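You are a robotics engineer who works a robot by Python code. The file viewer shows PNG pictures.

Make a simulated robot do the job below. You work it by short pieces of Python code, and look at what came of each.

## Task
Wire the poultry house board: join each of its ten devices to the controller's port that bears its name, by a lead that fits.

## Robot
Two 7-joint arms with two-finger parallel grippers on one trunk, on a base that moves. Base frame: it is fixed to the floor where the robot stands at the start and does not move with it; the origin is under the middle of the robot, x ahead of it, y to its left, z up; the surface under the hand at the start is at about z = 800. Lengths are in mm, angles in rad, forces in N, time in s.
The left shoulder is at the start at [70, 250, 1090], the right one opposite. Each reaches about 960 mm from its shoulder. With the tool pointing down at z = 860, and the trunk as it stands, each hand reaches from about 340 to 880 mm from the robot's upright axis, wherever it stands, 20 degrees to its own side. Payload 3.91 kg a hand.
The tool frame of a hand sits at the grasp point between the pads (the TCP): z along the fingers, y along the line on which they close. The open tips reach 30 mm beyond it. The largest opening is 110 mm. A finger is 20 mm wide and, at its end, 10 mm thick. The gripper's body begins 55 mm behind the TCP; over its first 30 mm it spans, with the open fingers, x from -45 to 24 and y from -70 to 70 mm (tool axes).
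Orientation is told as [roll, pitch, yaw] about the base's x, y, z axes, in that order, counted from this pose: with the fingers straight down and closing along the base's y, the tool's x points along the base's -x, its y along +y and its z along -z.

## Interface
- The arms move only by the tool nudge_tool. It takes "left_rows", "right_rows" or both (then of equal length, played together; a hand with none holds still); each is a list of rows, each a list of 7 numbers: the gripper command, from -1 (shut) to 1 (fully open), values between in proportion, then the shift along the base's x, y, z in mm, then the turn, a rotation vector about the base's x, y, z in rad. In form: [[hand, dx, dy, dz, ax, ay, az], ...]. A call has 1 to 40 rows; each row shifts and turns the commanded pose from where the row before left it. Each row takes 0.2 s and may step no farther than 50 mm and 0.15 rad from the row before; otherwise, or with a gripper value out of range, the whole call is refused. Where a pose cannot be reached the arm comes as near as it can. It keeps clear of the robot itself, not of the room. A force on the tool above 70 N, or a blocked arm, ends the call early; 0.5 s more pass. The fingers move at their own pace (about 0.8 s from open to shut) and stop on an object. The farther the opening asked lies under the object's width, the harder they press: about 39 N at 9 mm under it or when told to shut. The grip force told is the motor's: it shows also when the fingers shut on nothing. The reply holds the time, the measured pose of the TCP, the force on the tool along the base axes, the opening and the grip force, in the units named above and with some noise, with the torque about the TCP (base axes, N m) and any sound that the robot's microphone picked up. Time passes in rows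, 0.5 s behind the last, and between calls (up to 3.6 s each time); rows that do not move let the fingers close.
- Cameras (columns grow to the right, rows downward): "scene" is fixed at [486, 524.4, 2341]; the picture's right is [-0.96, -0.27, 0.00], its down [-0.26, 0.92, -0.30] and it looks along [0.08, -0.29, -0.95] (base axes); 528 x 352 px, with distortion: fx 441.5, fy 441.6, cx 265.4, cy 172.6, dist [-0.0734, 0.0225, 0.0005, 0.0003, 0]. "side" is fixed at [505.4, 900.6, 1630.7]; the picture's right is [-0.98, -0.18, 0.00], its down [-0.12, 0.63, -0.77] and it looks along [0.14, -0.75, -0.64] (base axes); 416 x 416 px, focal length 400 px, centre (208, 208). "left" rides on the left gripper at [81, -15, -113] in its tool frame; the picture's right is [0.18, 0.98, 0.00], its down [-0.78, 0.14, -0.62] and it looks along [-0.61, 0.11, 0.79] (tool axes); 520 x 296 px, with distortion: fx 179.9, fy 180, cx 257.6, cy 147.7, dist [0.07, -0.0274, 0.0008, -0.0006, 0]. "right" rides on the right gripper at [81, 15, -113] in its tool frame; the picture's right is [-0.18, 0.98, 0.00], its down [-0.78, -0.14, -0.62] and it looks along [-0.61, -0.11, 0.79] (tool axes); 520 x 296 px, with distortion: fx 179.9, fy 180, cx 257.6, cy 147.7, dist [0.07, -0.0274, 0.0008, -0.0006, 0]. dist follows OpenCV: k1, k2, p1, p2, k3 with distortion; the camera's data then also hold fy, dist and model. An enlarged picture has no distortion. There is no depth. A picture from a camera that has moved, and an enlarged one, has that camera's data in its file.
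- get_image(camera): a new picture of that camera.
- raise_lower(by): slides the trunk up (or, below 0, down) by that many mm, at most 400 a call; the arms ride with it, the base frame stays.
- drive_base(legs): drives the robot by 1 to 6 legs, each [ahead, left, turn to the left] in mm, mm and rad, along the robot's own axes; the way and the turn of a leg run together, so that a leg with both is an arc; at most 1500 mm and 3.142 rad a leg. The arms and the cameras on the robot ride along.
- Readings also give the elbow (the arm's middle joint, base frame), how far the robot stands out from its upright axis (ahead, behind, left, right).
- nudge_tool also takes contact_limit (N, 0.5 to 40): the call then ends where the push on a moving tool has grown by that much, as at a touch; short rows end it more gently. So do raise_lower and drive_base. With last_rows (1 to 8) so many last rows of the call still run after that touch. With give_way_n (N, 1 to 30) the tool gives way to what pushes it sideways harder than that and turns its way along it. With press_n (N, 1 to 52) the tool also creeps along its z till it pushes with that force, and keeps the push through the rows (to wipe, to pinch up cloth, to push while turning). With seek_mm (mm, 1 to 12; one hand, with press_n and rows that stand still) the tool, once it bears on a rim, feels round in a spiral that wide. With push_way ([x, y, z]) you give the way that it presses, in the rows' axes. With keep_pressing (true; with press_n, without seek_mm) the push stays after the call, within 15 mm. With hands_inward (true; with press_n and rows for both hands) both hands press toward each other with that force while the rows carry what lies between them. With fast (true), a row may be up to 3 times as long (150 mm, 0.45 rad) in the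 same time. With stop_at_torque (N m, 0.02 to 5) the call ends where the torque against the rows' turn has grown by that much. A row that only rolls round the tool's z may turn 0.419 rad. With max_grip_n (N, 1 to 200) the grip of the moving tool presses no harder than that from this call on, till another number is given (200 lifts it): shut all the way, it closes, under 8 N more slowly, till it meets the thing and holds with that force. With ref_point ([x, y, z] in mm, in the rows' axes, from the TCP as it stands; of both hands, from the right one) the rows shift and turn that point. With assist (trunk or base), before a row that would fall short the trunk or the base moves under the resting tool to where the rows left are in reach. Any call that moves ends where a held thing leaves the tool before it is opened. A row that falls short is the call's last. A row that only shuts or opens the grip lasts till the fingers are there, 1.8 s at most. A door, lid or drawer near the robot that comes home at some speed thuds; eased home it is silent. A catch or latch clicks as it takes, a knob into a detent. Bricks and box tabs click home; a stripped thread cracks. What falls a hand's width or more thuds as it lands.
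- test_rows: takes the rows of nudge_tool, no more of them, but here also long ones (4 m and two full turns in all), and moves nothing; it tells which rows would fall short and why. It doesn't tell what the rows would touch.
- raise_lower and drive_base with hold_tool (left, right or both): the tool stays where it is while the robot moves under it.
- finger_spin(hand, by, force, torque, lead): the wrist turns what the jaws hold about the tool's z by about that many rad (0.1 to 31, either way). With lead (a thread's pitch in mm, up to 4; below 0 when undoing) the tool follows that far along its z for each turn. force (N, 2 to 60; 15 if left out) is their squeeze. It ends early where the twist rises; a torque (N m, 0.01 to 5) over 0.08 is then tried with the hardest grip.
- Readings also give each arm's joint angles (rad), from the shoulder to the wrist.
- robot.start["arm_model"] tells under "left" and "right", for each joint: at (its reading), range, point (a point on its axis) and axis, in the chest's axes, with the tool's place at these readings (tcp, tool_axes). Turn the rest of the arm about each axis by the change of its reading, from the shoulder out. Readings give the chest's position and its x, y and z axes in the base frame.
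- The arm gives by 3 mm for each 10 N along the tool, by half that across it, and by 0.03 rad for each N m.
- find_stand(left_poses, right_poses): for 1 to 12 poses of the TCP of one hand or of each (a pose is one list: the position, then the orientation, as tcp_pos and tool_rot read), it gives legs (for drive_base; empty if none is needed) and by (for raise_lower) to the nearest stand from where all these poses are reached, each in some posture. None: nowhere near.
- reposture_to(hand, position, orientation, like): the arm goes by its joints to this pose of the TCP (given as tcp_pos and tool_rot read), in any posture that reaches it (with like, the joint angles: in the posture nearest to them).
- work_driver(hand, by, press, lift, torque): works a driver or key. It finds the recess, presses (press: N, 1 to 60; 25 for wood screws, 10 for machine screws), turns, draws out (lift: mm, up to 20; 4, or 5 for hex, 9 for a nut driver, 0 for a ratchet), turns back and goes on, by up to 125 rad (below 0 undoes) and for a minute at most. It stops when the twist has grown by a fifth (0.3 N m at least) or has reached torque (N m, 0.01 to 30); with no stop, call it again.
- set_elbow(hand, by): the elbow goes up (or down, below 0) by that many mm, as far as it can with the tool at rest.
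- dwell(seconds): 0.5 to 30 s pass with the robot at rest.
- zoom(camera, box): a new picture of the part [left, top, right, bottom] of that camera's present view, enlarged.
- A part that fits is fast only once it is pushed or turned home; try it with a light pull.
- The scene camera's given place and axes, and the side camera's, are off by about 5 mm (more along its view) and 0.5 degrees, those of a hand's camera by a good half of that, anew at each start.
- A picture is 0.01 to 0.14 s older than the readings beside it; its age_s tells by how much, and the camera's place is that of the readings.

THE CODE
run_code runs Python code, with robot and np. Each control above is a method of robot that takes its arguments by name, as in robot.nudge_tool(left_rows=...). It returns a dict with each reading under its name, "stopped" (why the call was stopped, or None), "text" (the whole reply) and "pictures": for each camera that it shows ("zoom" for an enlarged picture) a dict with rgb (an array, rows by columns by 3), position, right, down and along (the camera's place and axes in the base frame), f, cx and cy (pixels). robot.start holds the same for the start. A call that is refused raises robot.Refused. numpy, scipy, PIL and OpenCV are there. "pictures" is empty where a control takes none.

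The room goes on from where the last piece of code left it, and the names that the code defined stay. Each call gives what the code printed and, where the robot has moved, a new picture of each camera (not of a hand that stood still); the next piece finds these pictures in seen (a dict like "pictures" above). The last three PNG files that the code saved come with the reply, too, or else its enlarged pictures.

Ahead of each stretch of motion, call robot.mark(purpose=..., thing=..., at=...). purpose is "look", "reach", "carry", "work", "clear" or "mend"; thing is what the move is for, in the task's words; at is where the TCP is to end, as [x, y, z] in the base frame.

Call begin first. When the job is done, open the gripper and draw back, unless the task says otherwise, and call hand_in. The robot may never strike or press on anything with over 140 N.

Request:
begin()

```text
The code runs in /workdir/runs/start0.
time_s: 0.0
left_tcp_pos: [394.4, 155.6, 1278.6]
left_tool_rot: [0.0, 0.001, 0.001]
left_force: [0.3, -0.1, 0.1]
left_wrist_torque: [-0.02, 0.0, 0.01]
left_grip_width: 110.1
left_gripper_force: 0.1
left_joint angles: [2.25, 0.654, -1.321, 1.815, 2.323, -2.009, 1.408]
left_elbow: [323.6, 478.1, 1301.7]
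right_tcp_pos: [465.4, -186.6, 1302.4]
right_tool_rot: [0.0, 0.002, -0.001]
right_force: [0.0, -0.4, 0.6]
right_wrist_torque: [0.0, 0.0, 0.03]
right_grip_width: 110.0
right_gripper_force: 0.1
right_joint angles: [2.358, 0.649, -1.55, 1.6, -0.88, 2.011, -2.023]
right_elbow: [303.5, -475.5, 1327.8]
trunk travel left (down, up): [-525.0, 415.0]
robot x, y, heading: [-1.7, -3.4, 0.0]
stands out: [519.0, 290.0, 555.0, 549.0]
chest position: [2.1, 0.2, 1090.9]
chest axes: [[1.0, 0.0, -0.0033], [0.0, 1.0, 0.0001], [0.0033, -0.0001, 1.0]]
at 0 s; pictures: scene, right, left, side
```

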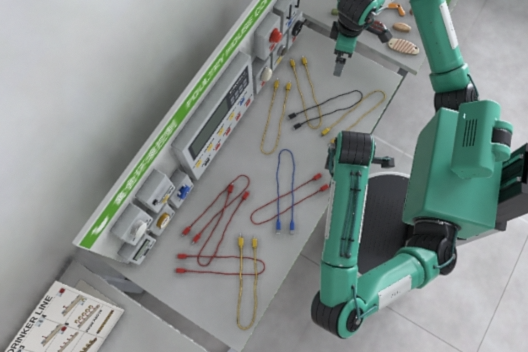

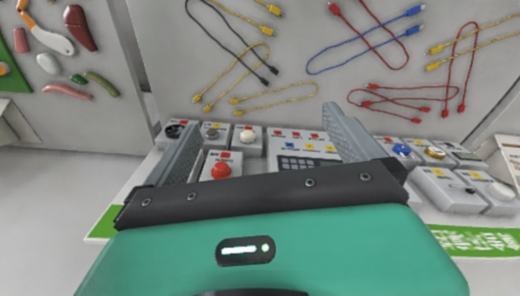

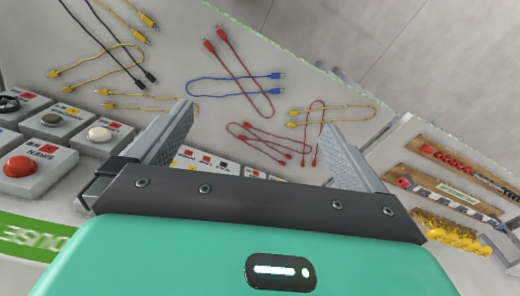

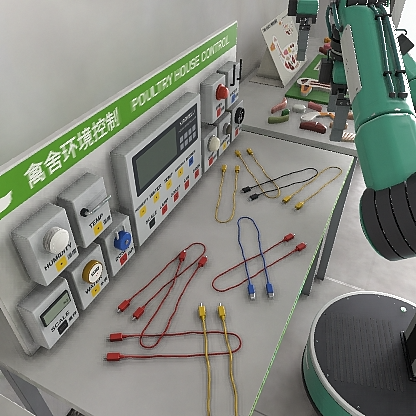

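```python
import numpy as np, cv2
from PIL import Image
print(robot.start.keys())
for k,v in robot.start['pictures'].items():
    print(k,{a:(b if a!='rgb' else b.shape) for a,b in v.items()})
def save(p,name,scale=1):
    im=Image.fromarray(p['rgb'])
    if scale!=1: im=im.resize((int(im.width*scale),int(im.height*scale)),Image.LANCZOS)
    im.save(name)
z=robot.zoom(camera='side',box=[0,170,150,370]); print(z['text']); 
p=z['pictures']['zoom']; print({a:(b if a!='rgb' else b.shape) for a,b in p.items()})
save(p,'a.png')
z=robot.zoom(camera='side',box=[100,90,220,260]); save(z['pictures']['zoom'],'b.png')
z=robot.zoom(camera='side',box=[180,50,280,190]); save(z['pictures']['zoom'],'c.png')
print(robot.start['arm_model'])
```

```text
dict_keys(['stopped', 'text', 'time_s', 'left_tcp_pos', 'left_tool_rot', 'left_force', 'left_wrist_torque', 'left_grip_width', 'left_gripper_force', 'left_joint angles', 'left_elbow', 'right_tcp_pos', 'right_tool_rot', 'right_force', 'right_wrist_torque', 'right_grip_width', 'right_gripper_force', 'right_joint angles', 'right_elbow', 'trunk travel left (down, up)', 'robot x, y, heading', 'stands out', 'chest position', 'chest axes', 'pictures', 'arm_model'])
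scene {'position': array([ 486. ,  524.4, 2341. ]), 'right': array([-0.9623, -0.2719,  0.    ]), 'down': array([-0.2594,  0.918 , -0.2999]), 'along': array([ 0.0816, -0.2886, -0.954 ]), 'f': 441.5, 'cx': 265.4, 'cy': 172.6, 'fy': 441.6, 'dist': array([-0.0734,  0.0225,  0.0005,  0.0003,  0.    ]), 'model': 'radial', 'age_s': 0.107, 'rgb': (352, 528, 3)}
right {'position': array([ 383.9, -172.6, 1415.8]), 'right': array([1.778e-01, 9.841e-01, 8.000e-04]), 'down': array([ 0.7756, -0.1405,  0.6154]), 'along': array([ 0.6057, -0.1087, -0.7883]), 'f': 179.9, 'cx': 257.6, 'cy': 147.7, 'fy': 180.0, 'dist': array([ 0.07  , -0.0274,  0.0008, -0.0006,  0.    ]), 'model': 'radial', 'age_s': 0.044, 'rgb': (296, 520, 3)}
left {'position': array([ 313.7,  140.3, 1391.9]), 'right': array([-1.777e-01,  9.841e-01,  3.000e-04]), 'down': array([0.7763, 0.14  , 0.6145]), 'along': array([ 0.6047,  0.1094, -0.7889]), 'f': 179.9, 'cx': 257.6, 'cy': 147.7, 'fy': 180.0, 'dist': array([ 0.07  , -0.0274,  0.0008, -0.0006,  0.    ]), 'model': 'radial', 'age_s': 0.021, 'rgb': (296, 520, 3)}
side {'position': array([ 505.4,  900.6, 1630.7]), 'right': array([-0.9833, -0.1818,  0.    ]), 'down': array([-0.1167,  0.6313, -0.7667]), 'along': array([ 0.1394, -0.7539, -0.642 ]), 'f': 399.9, 'cx': 208.0, 'cy': 208.0, 'age_s': 0.105, 'rgb': (416, 416, 3)}
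2.08 times; it has an f, cx and cy of its own
{'position': array([ 505.4,  900.6, 1630.7]), 'right': array([-0.9833, -0.1818,  0.    ]), 'down': array([-0.1167,  0.6313, -0.7667]), 'along': array([ 0.1394, -0.7539, -0.642 ]), 'f': 831.9, 'cx': 432.6, 'cy': 79.0, 'age_s': 0.105, 'rgb': (416, 416, 3)}
{'left': {'at': [2.25043, 0.65432, -1.32104, 1.81584, 2.32338, -2.0094, 1.40918], 'range': [[-1.15192, 2.96706], [-0.40143, 2.56563], [-2.56563, 2.56563], [0.03491, 2.51327], [-2.86234, 2.86234], [-2.00713, 2.00713], [-3.00197, 3.00197]], 'point': [[66.4, 174.5, 0.5], [66.4, 250.1, 0.5], [140.3, 323.1, 60.6], [318.6, 478.1, 212.1], [349.0, 380.4, 274.9], [385.0, 155.6, 382.0], [385.3, 155.6, 327.0]], 'axis': [[0.0, -1.0, 0.0001], [-0.6311, 0.0, 0.7757], [-0.6155, -0.6086, -0.5007], [0.7282, -0.1961, -0.6568], [-0.1432, 0.8935, -0.4256], [-0.987, -0.1608, -0.0055], [-0.0056, 0.0, 1.0]], 'slides': [False, False, False, False, False, False, False], 'tcp': [386.1, 155.6, 192.0], 'tool_axes': [[-1.0, 0.0001, -0.0056], [0.0001, 1.0, 0.0], [0.0056, 0.0, -1.0]]}, 'right': {'at': [2.35881, 0.64944, -1.54933, 1.60117, -0.88034, 2.0101, -2.02249], 'range': [[-1.15192, 2.96706], [-0.40143, 2.56563], [-2.56563, 2.56563], [0.03491, 2.51327], [-2.86234, 2.86234], [-2.00713, 2.00713], [-3.00197, 3.00197]], 'point': [[66.4, -174.3, 0.6], [66.4, -249.9, 0.6], [133.6, -322.5, 68.5], [298.5, -475.9, 236.0], [356.4, -391.1, 298.3], [455.2, -186.3, 405.9], [455.5, -186.3, 350.9]], 'axis': [[0.0, -1.0, 0.0001], [0.7112, 0.0, -0.703], [0.5598, -0.6048, 0.5664], [-0.7202, -0.017, 0.6936], [0.3926, 0.8142, 0.4276], [-0.8997, 0.4365, -0.0052], [0.0058, 0.0, -1.0]], 'slides': [False, False, False, False, False, False, False], 'tcp': [456.3, -186.3, 215.9], 'tool_axes': [[-1.0, 0.0, -0.0058], [0.0, 1.0,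 0.0], [0.0058, 0.0, -1.0]]}}
at 0 s; pictures: a.png, b.png, c.png
```

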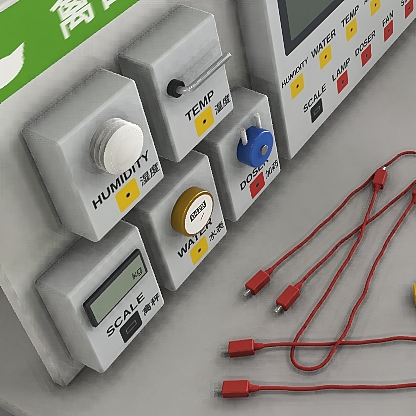

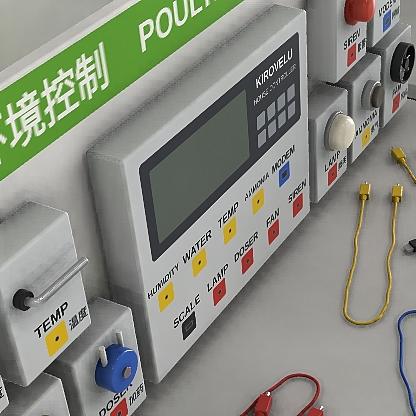

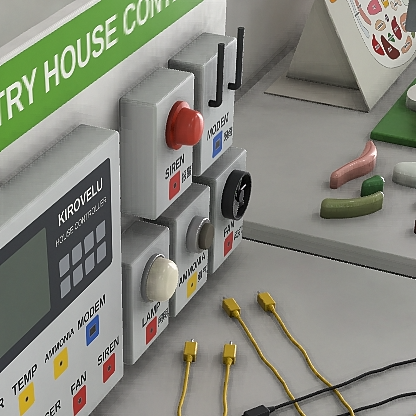

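```python
def zoom(cam,box,name=None,scale=2):
    z=robot.zoom(camera=cam,box=box); p=z['pictures']['zoom']
    if name: save(p,name,scale)
    return p
p=zoom('scene',[120,30,420,340],'a.png',3); print(p['rgb'].shape,p['f'])
p=zoom('scene',[160,170,290,340],'b.png',3); print(p['rgb'].shape,p['f'])
p=zoom('scene',[245,45,400,170],'c.png',2); print(p['rgb'].shape,p['f'])
```

```text
(354, 528, 3) 495.8
(354, 528, 3) 907.3
(354, 528, 3) 1235.2
at 0 s; pictures: a.png, b.png, c.png
```

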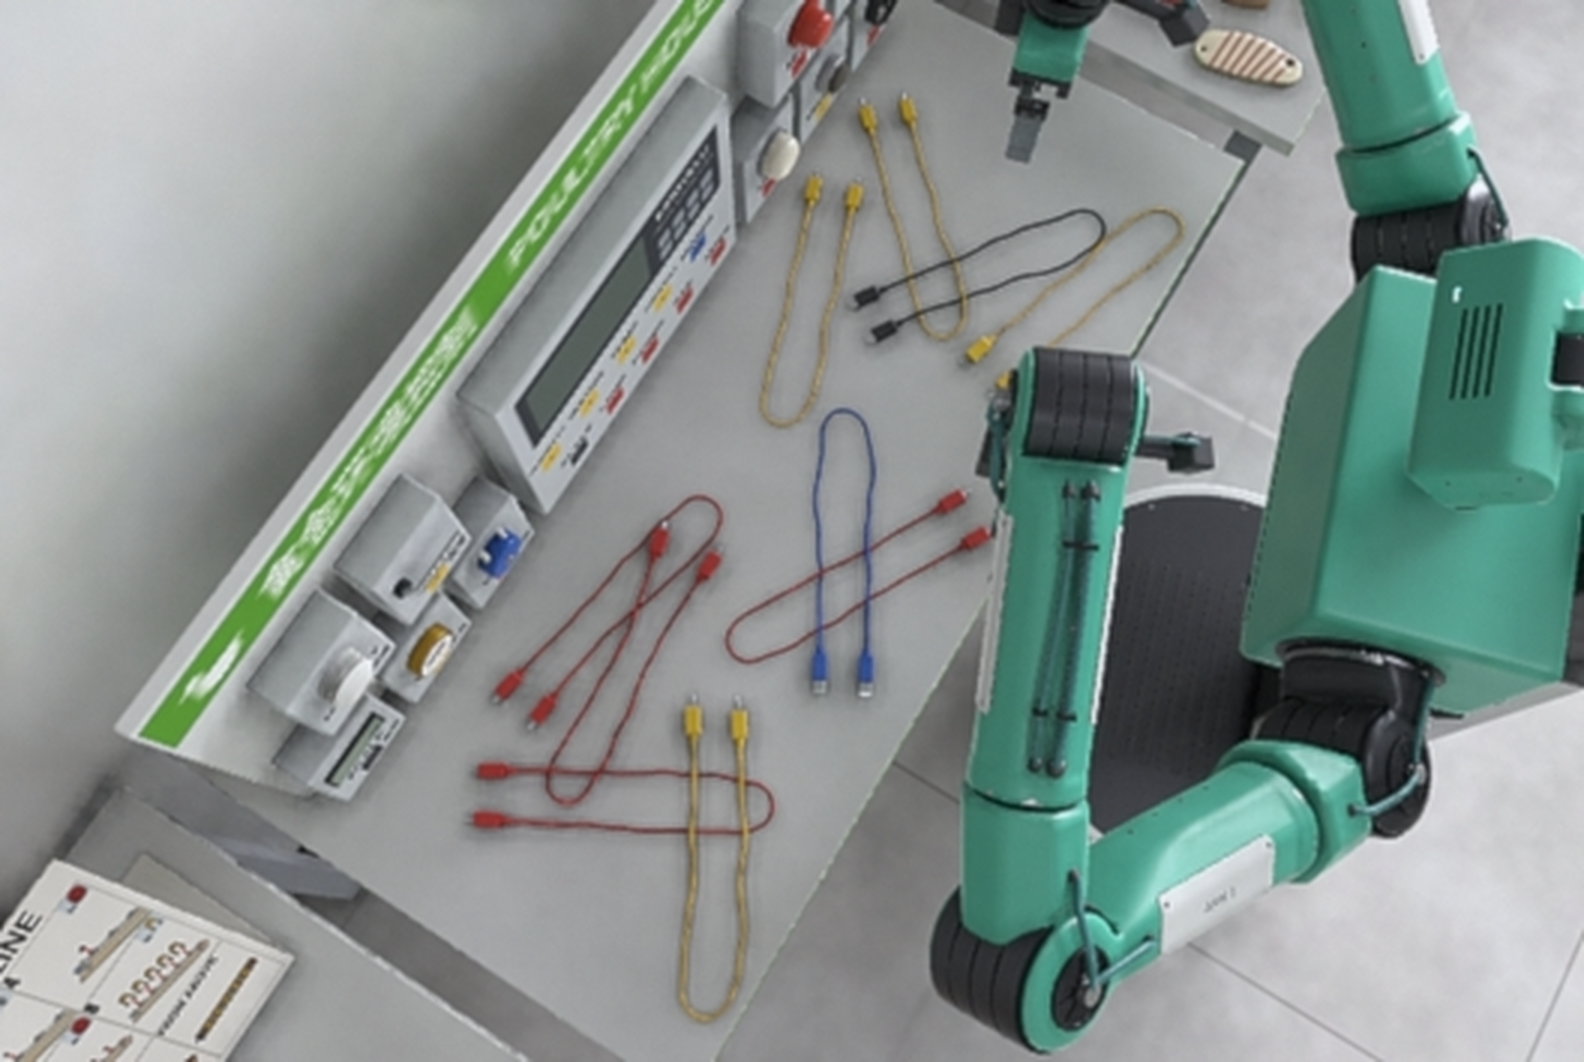

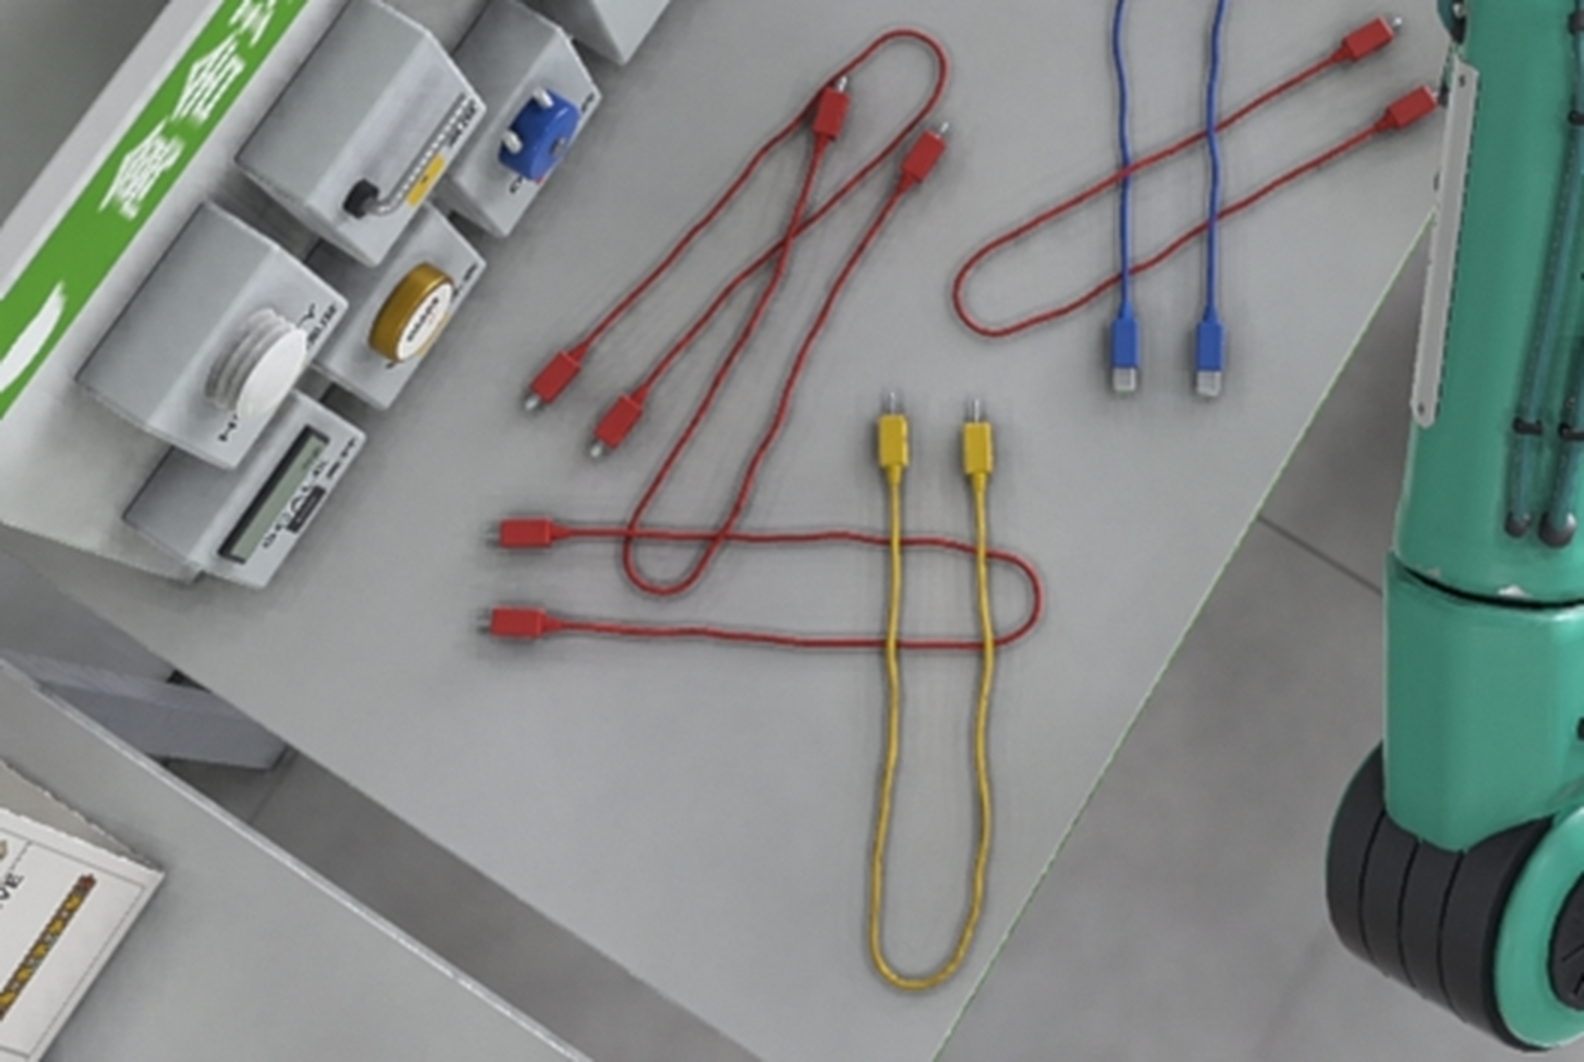

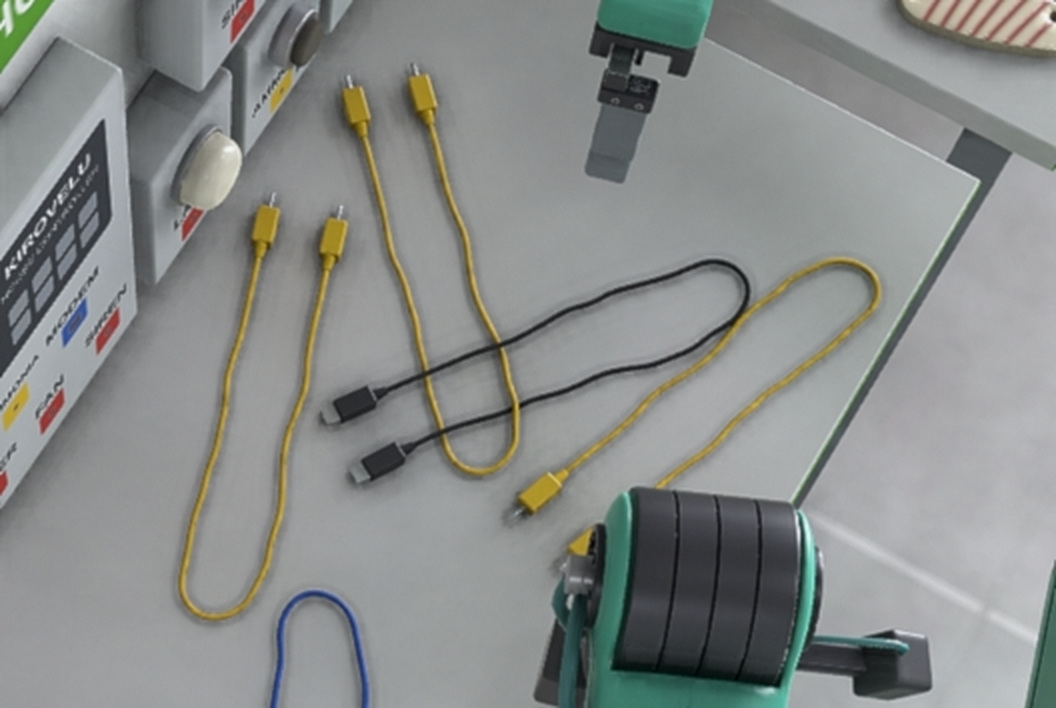

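```python
p=zoom('side',[90,290,160,370],'a.png',2)
p=zoom('side',[190,270,280,330],'b.png',2)
p=zoom('side',[135,155,205,235],'c.png',2)
```

```text
at 0 s; pictures: a.png, b.png, c.png
```

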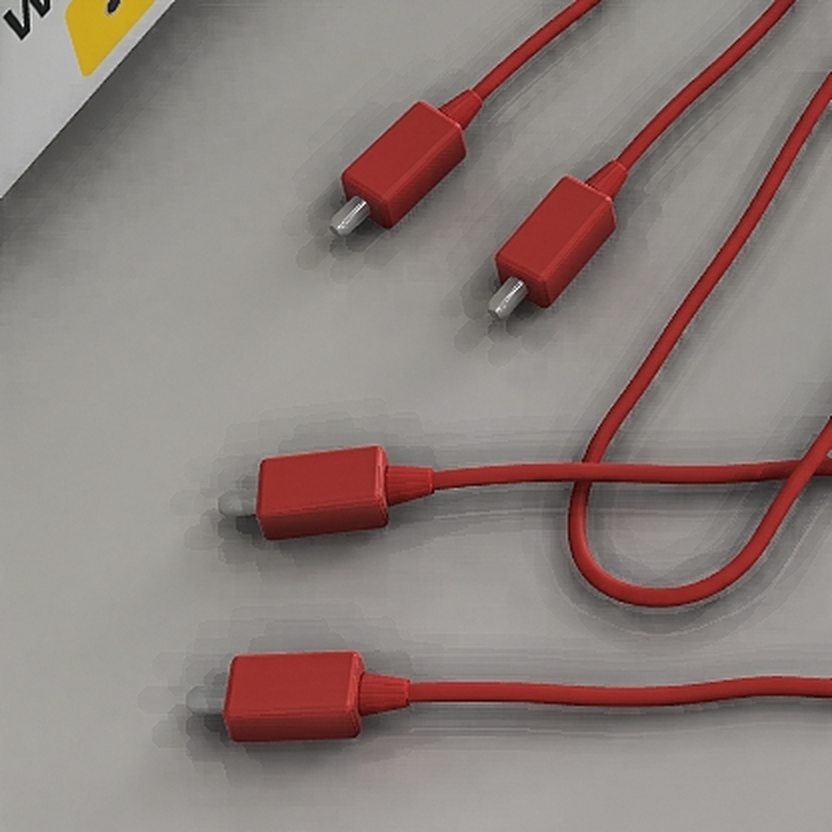

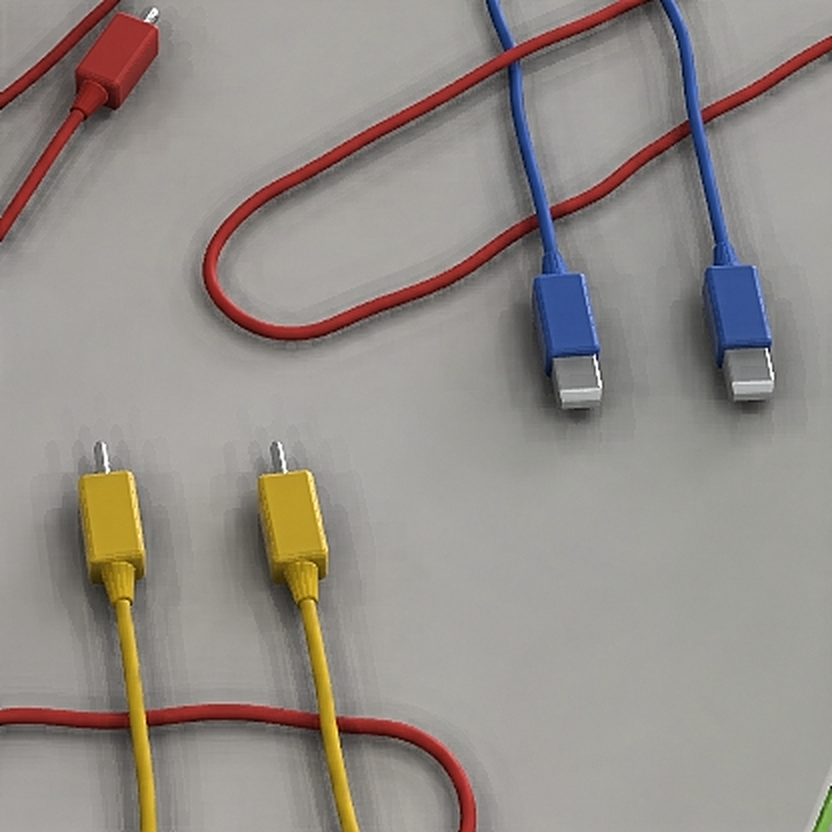

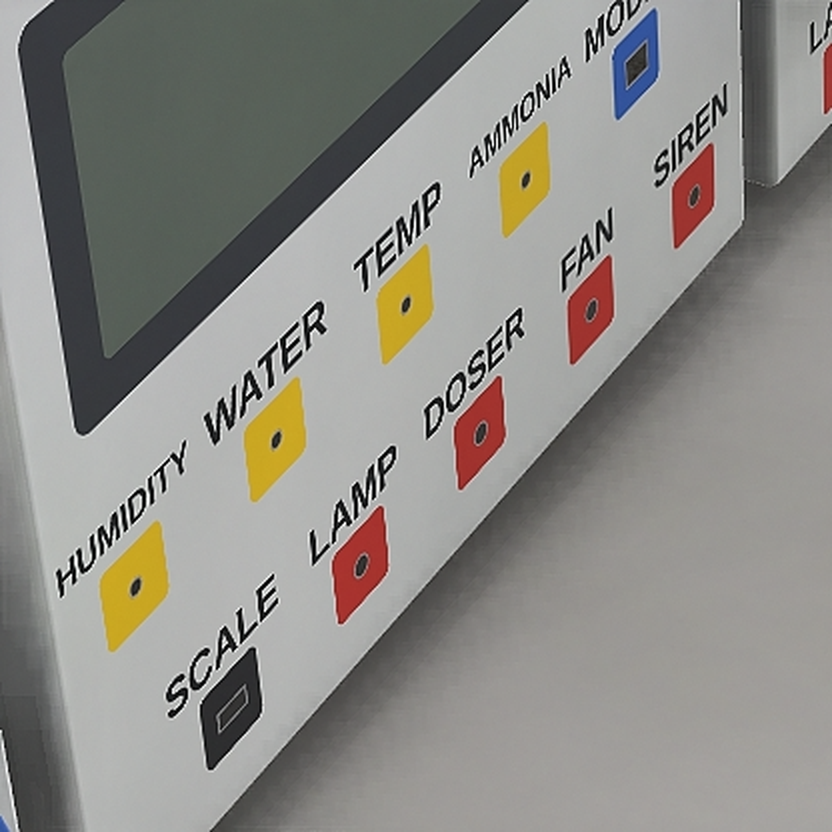

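```python
p=zoom('side',[40,245,120,345],'a.png',2)
p=zoom('right',[150,100,450,200],'b.png',3)
p=zoom('left',[160,20,400,200],'c.png',3)
```

```text
at 0 s; pictures: a.png, b.png, c.png
```

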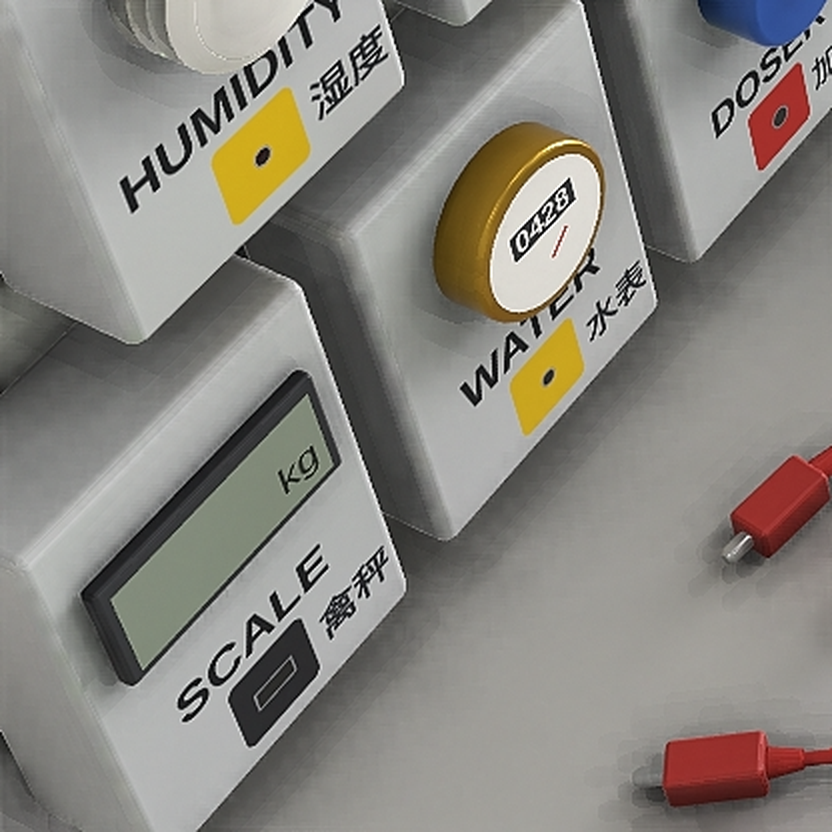

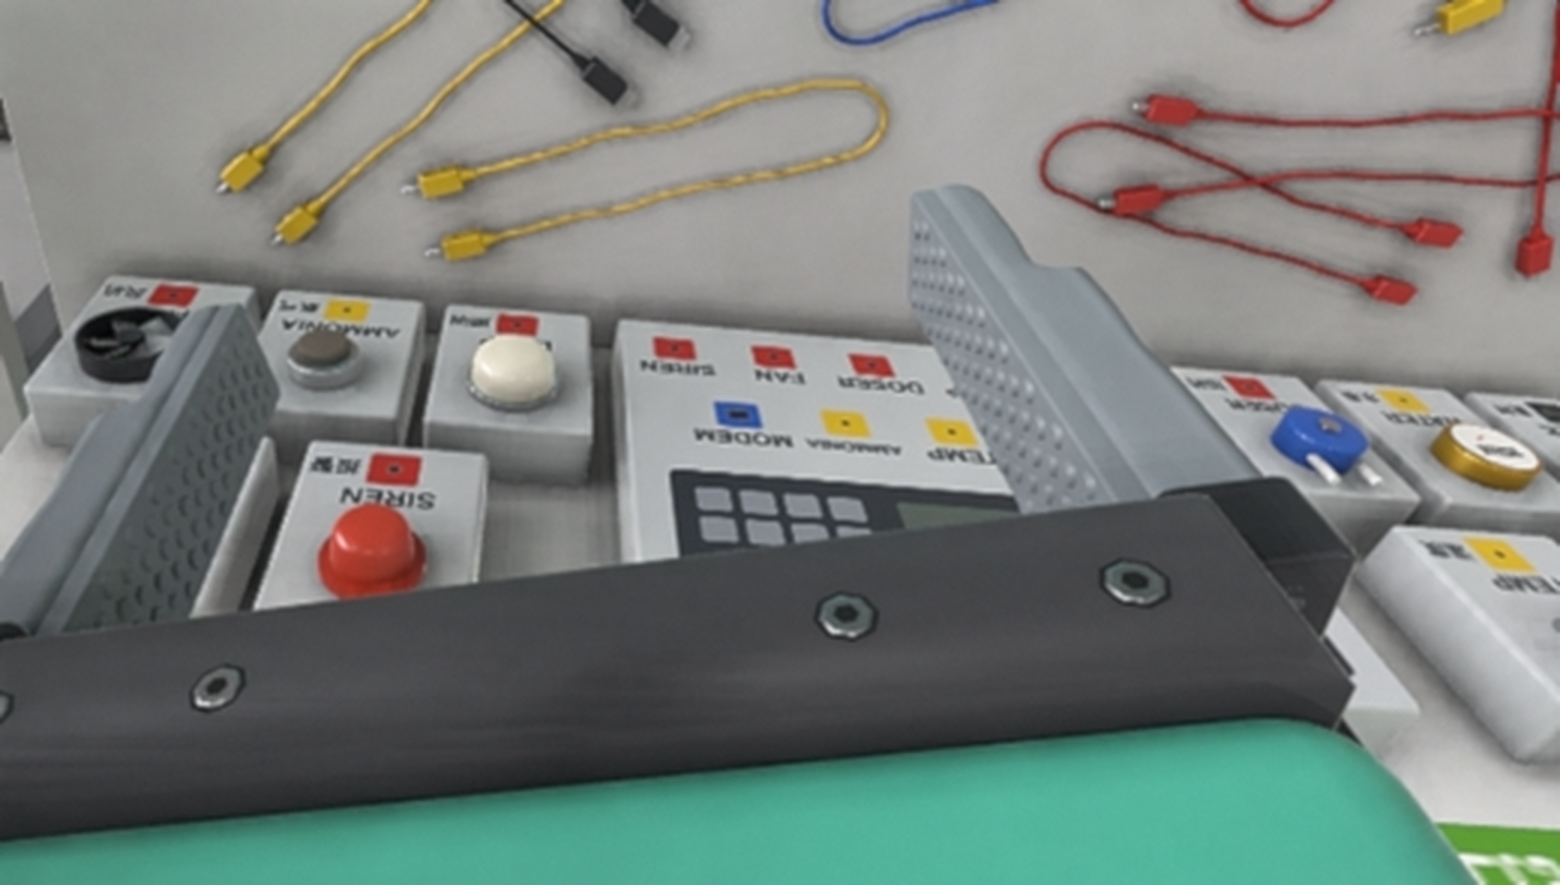

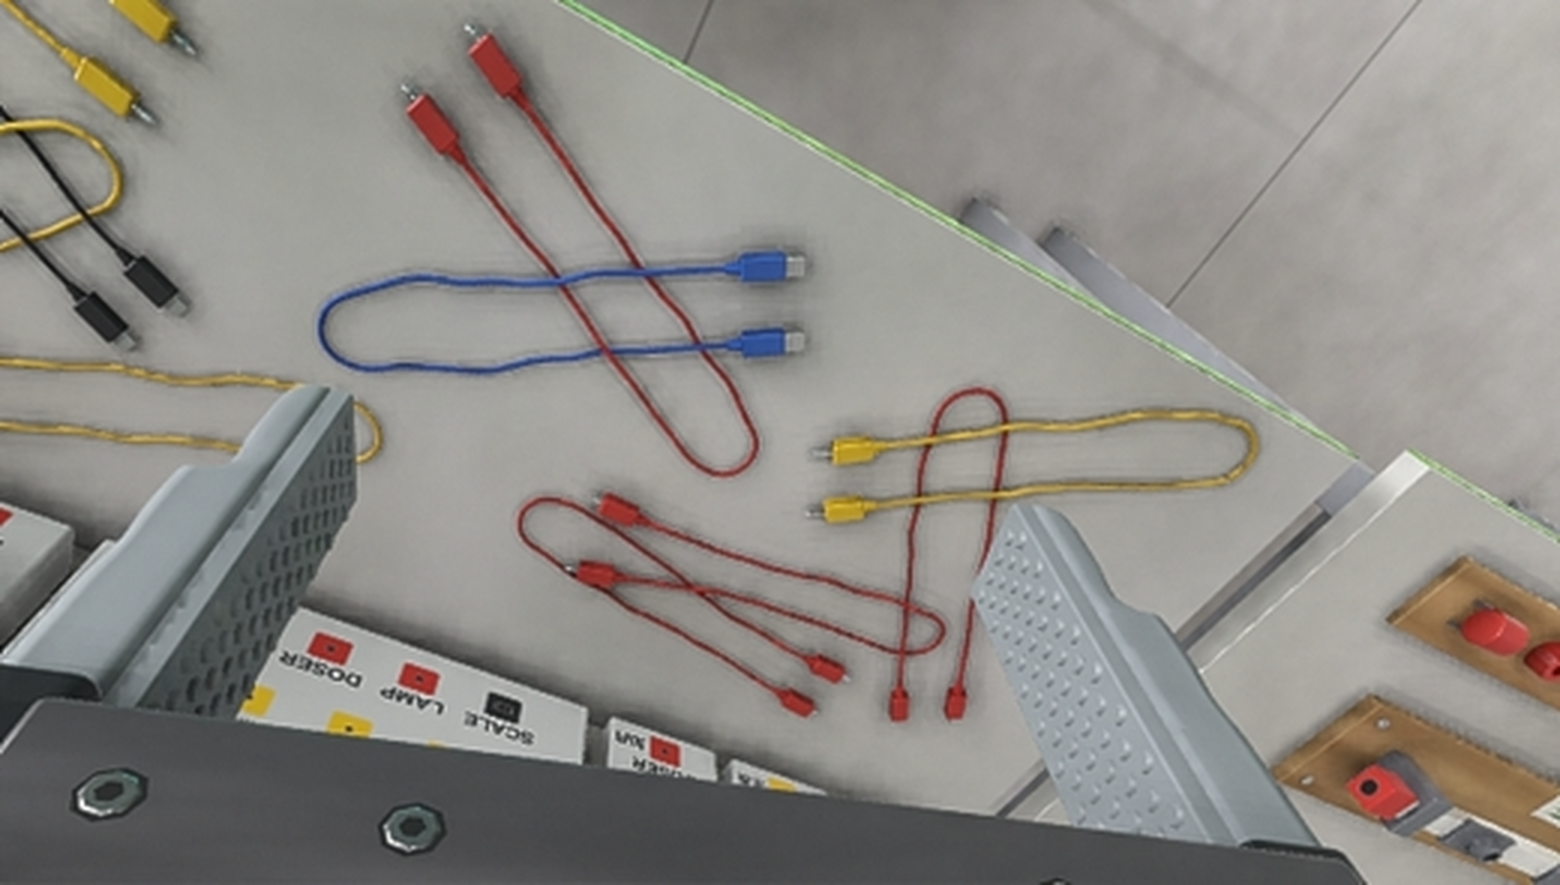

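```python
from scipy.spatial.transform import Rotation as Rot
from scipy.optimize import least_squares
from PIL import ImageDraw
import pickle
def camR(p): 
    M=np.array([p['right'],p['down'],p['along']]).T
    U,_,Vt=np.linalg.svd(M); return U@Vt
def ray(p,u,v):
    if 'dist' in p and p['dist'] is not None and np.any(p['dist']):
        K=np.array([[p['f'],0,p['cx']],[0,p.get('fy',p['f']),p['cy']],[0,0,1]])
        x,y=cv2.undistortPointsIter(np.array([[[u,v]]],float),K,np.array(p['dist']),None,None,(3,100,1e-9))[0,0]
    else: x,y=(u-p['cx'])/p['f'],(v-p['cy'])/p.get('fy',p['f'])
    d=camR(p)@np.array([x,y,1.]); return np.array(p['position'],float),d/np.linalg.norm(d)
def proj(p,X):
    X=np.atleast_2d(np.array(X,float)); q=(X-p['position'])@camR(p)
    x,y=q[:,0]/q[:,2],q[:,1]/q[:,2]
    if 'dist' in p and p['dist'] is not None:
        k1,k2,p1,p2,k3=p['dist']; r=x*x+y*y; s=1+k1*r+k2*r*r+k3*r**3
        x,y=x*s+2*p1*x*y+p2*(r+2*x*x),y*s+p1*(r+2*y*y)+2*p2*x*y
    return np.squeeze(np.c_[p['f']*x+p['cx'],p.get('fy',p['f'])*y+p['cy']])
def tri(rays):
    A=np.zeros((3,3));b=np.zeros(3)
    for o,d in rays:
        M=np.eye(3)-np.outer(d,d);A+=M;b+=M@o
    X=np.linalg.solve(A,b)
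    return X,[np.linalg.norm(np.cross(X-o,d)) for o,d in rays]
def onz(p,u,v,z):
    o,d=ray(p,u,v); return o+d*(z-o[2])/d[2]
S0=robot.start['pictures']
np.set_printoptions(precision=2,suppress=True,linewidth=160)
# rough
print(tri([ray(S0['side'],202,308),ray(S0['scene'],241,242)]))
print(tri([ray(S0['side'],252,291),ray(S0['scene'],278,224)]))
def blobs(p,col,minA=30):
    hsv=cv2.cvtColor(p['rgb'],cv2.COLOR_RGB2HSV).astype(int)
    h,s,v=hsv[...,0],hsv[...,1],hsv[...,2]
    if col=='r': m=((h<8)|(h>170))&(s>110)&(v>60)
    if col=='y': m=(h>17)&(h<33)&(s>110)&(v>80)
    if col=='b': m=(h>100)&(h<125)&(s>110)&(v>60)
    if col=='k': m=(v<75)&(s<90)
    return m.astype(np.uint8)
for cam,box in [('side',[140,165,205,230]),('scene',[185,100,255,175]),('right',[250,120,338,170])]:
    p=zoom(cam,box,cam+'.png',2); print(cam,p['f']/S0[cam]['f'],p['cx'],p['cy'],p['rgb'].shape)
```

```text
(array([626.92, 329.33, 827.91]), [np.float64(1.183332824836022), np.float64(1.1833328248356942)])
(array([518.03, 228.03, 792.91]), [np.float64(5.334603339190762), np.float64(5.334603339190828)])
side 6.400600150037509 435.2 275.2 (416, 416, 3)
scene 4.701698754246886 478.2 342.9 (354, 528, 3)
right 5.9266259032796 47.0 163.6 (295, 520, 3)
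at 0 s; pictures: side.png, scene.png, right.png
```

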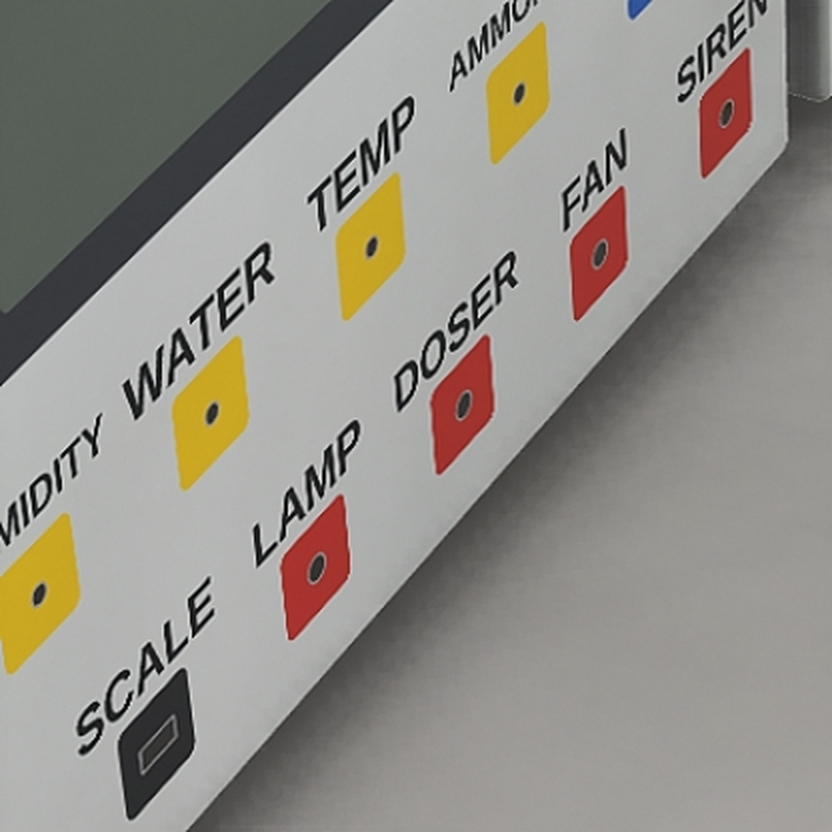

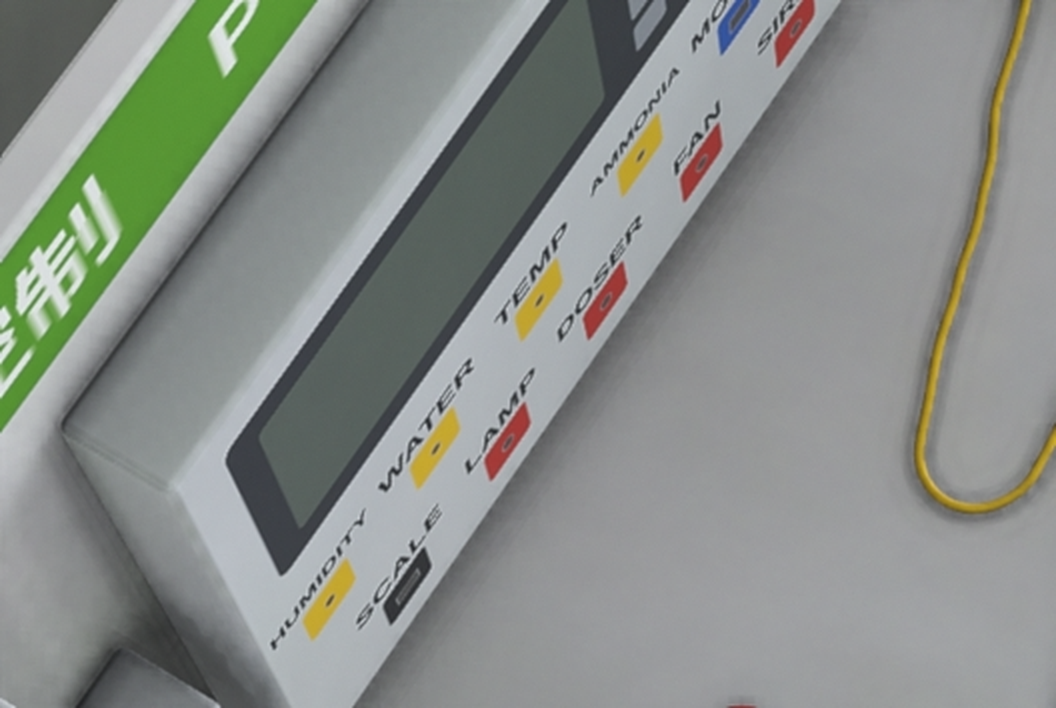

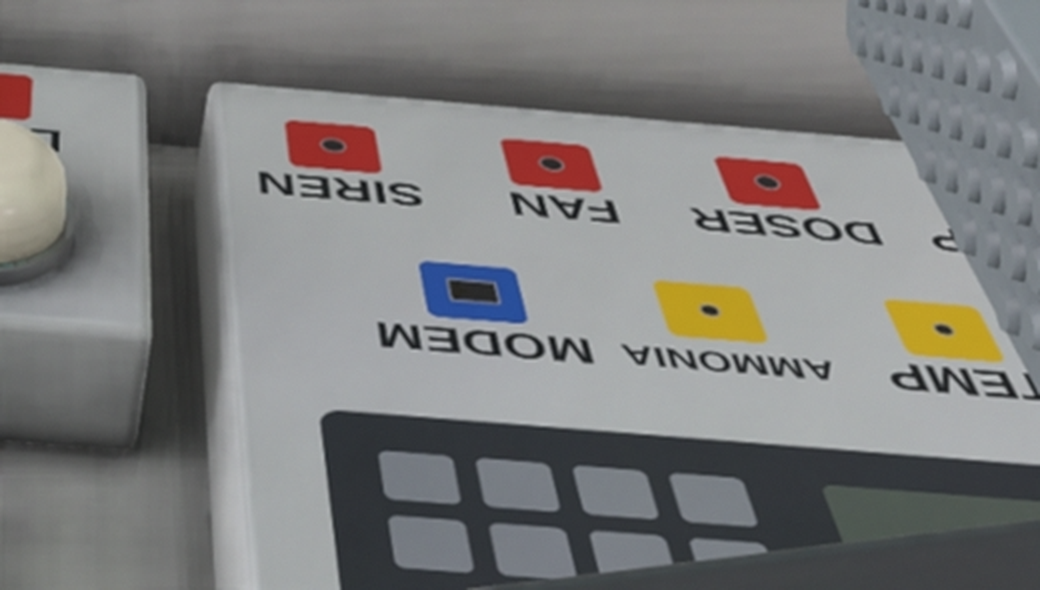

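```python
import time
SZ={'scene':(528,352),'side':(416,416),'left':(520,296),'right':(520,296)}
def mosaic(cam,box,k=6):
    W,H=SZ[cam]; tw,th=W/k,H/k
    l,t,r,b=box
    nx=max(1,int(np.ceil((r-l)/(tw*0.85)))); ny=max(1,int(np.ceil((b-t)/(th*0.85))))
    tiles=[]
    for j in range(ny):
        for i in range(nx):
            cx=l+(i+.5)*(r-l)/nx; cy=t+(j+.5)*(b-t)/ny
            x0=min(max(cx-tw/2,0),W-tw); y0=min(max(cy-th/2,0),H-th)
            tiles.append(robot.zoom(camera=cam,box=[x0,y0,x0+tw,y0+th])['pictures']['zoom'])
    f=S0[cam]['f']*k
    ext=np.array([[-q['cx']/q['f'],-q['cy']/q['f'],(q['rgb'].shape[1]-q['cx'])/q['f'],(q['rgb'].shape[0]-q['cy'])/q['f']] for q in tiles])
    x0,y0=ext[:,0].min(),ext[:,1].min(); x1,y1=ext[:,2].max(),ext[:,3].max()
    w,h=int((x1-x0)*f),int((y1-y0)*f); CX,CY=-x0*f,-y0*f
    acc=np.zeros((h,w,3),np.float32); wt=np.zeros((h,w),np.float32)
    for q in tiles:
        s=f/q['f']
        M=np.array([[s,0,CX-s*(q['cx']-.5)-.5],[0,s,CY-s*(q['cy']-.5)-.5]])
        hh,ww=q['rgb'].shape[:2]
        m=np.minimum.outer(np.minimum(np.arange(hh),np.arange(hh)[::-1]),np.minimum(np.arange(ww),np.arange(ww)[::-1])).astype(np.float32)**2
        mw=cv2.warpAffine(m,M,(w,h))
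        acc+=cv2.warpAffine(q['rgb'],M,(w,h),flags=cv2.INTER_CUBIC,borderMode=cv2.BORDER_REPLICATE)*mw[...,None]; wt+=mw
    out={a:tiles[0][a] for a in ('position','right','down','along')}
    out.update(f=f,cx=CX-.5,cy=CY-.5,rgb=(acc/np.maximum(wt,1e-6)[...,None]).clip(0,255).astype(np.uint8),cam=cam)
    return out   # index convention: pixel centres at integers
t0=time.time()
M0={}
M0['side']=mosaic('side',[10,60,360,416]); print(time.time()-t0)
M0['scene']=mosaic('scene',[100,10,420,345]); 
M0['right']=mosaic('right',[150,0,520,220]); 
M0['left']=mosaic('left',[0,0,400,200]); print(time.time()-t0)
for k,v in M0.items(): print(k,v['rgb'].shape)
pickle.dump(M0,open('M0.pkl','wb'))
save(M0['side'],'a.png',0.7); save(M0['scene'],'b.png',0.7)
```

```text
40.88580846786499
150.3062515258789
side (2191, 2166, 3)
scene (2121, 2113, 3)
right (1403, 2375, 3)
left (1247, 2477, 3)
at 0 s; pictures: a.png, b.png
```

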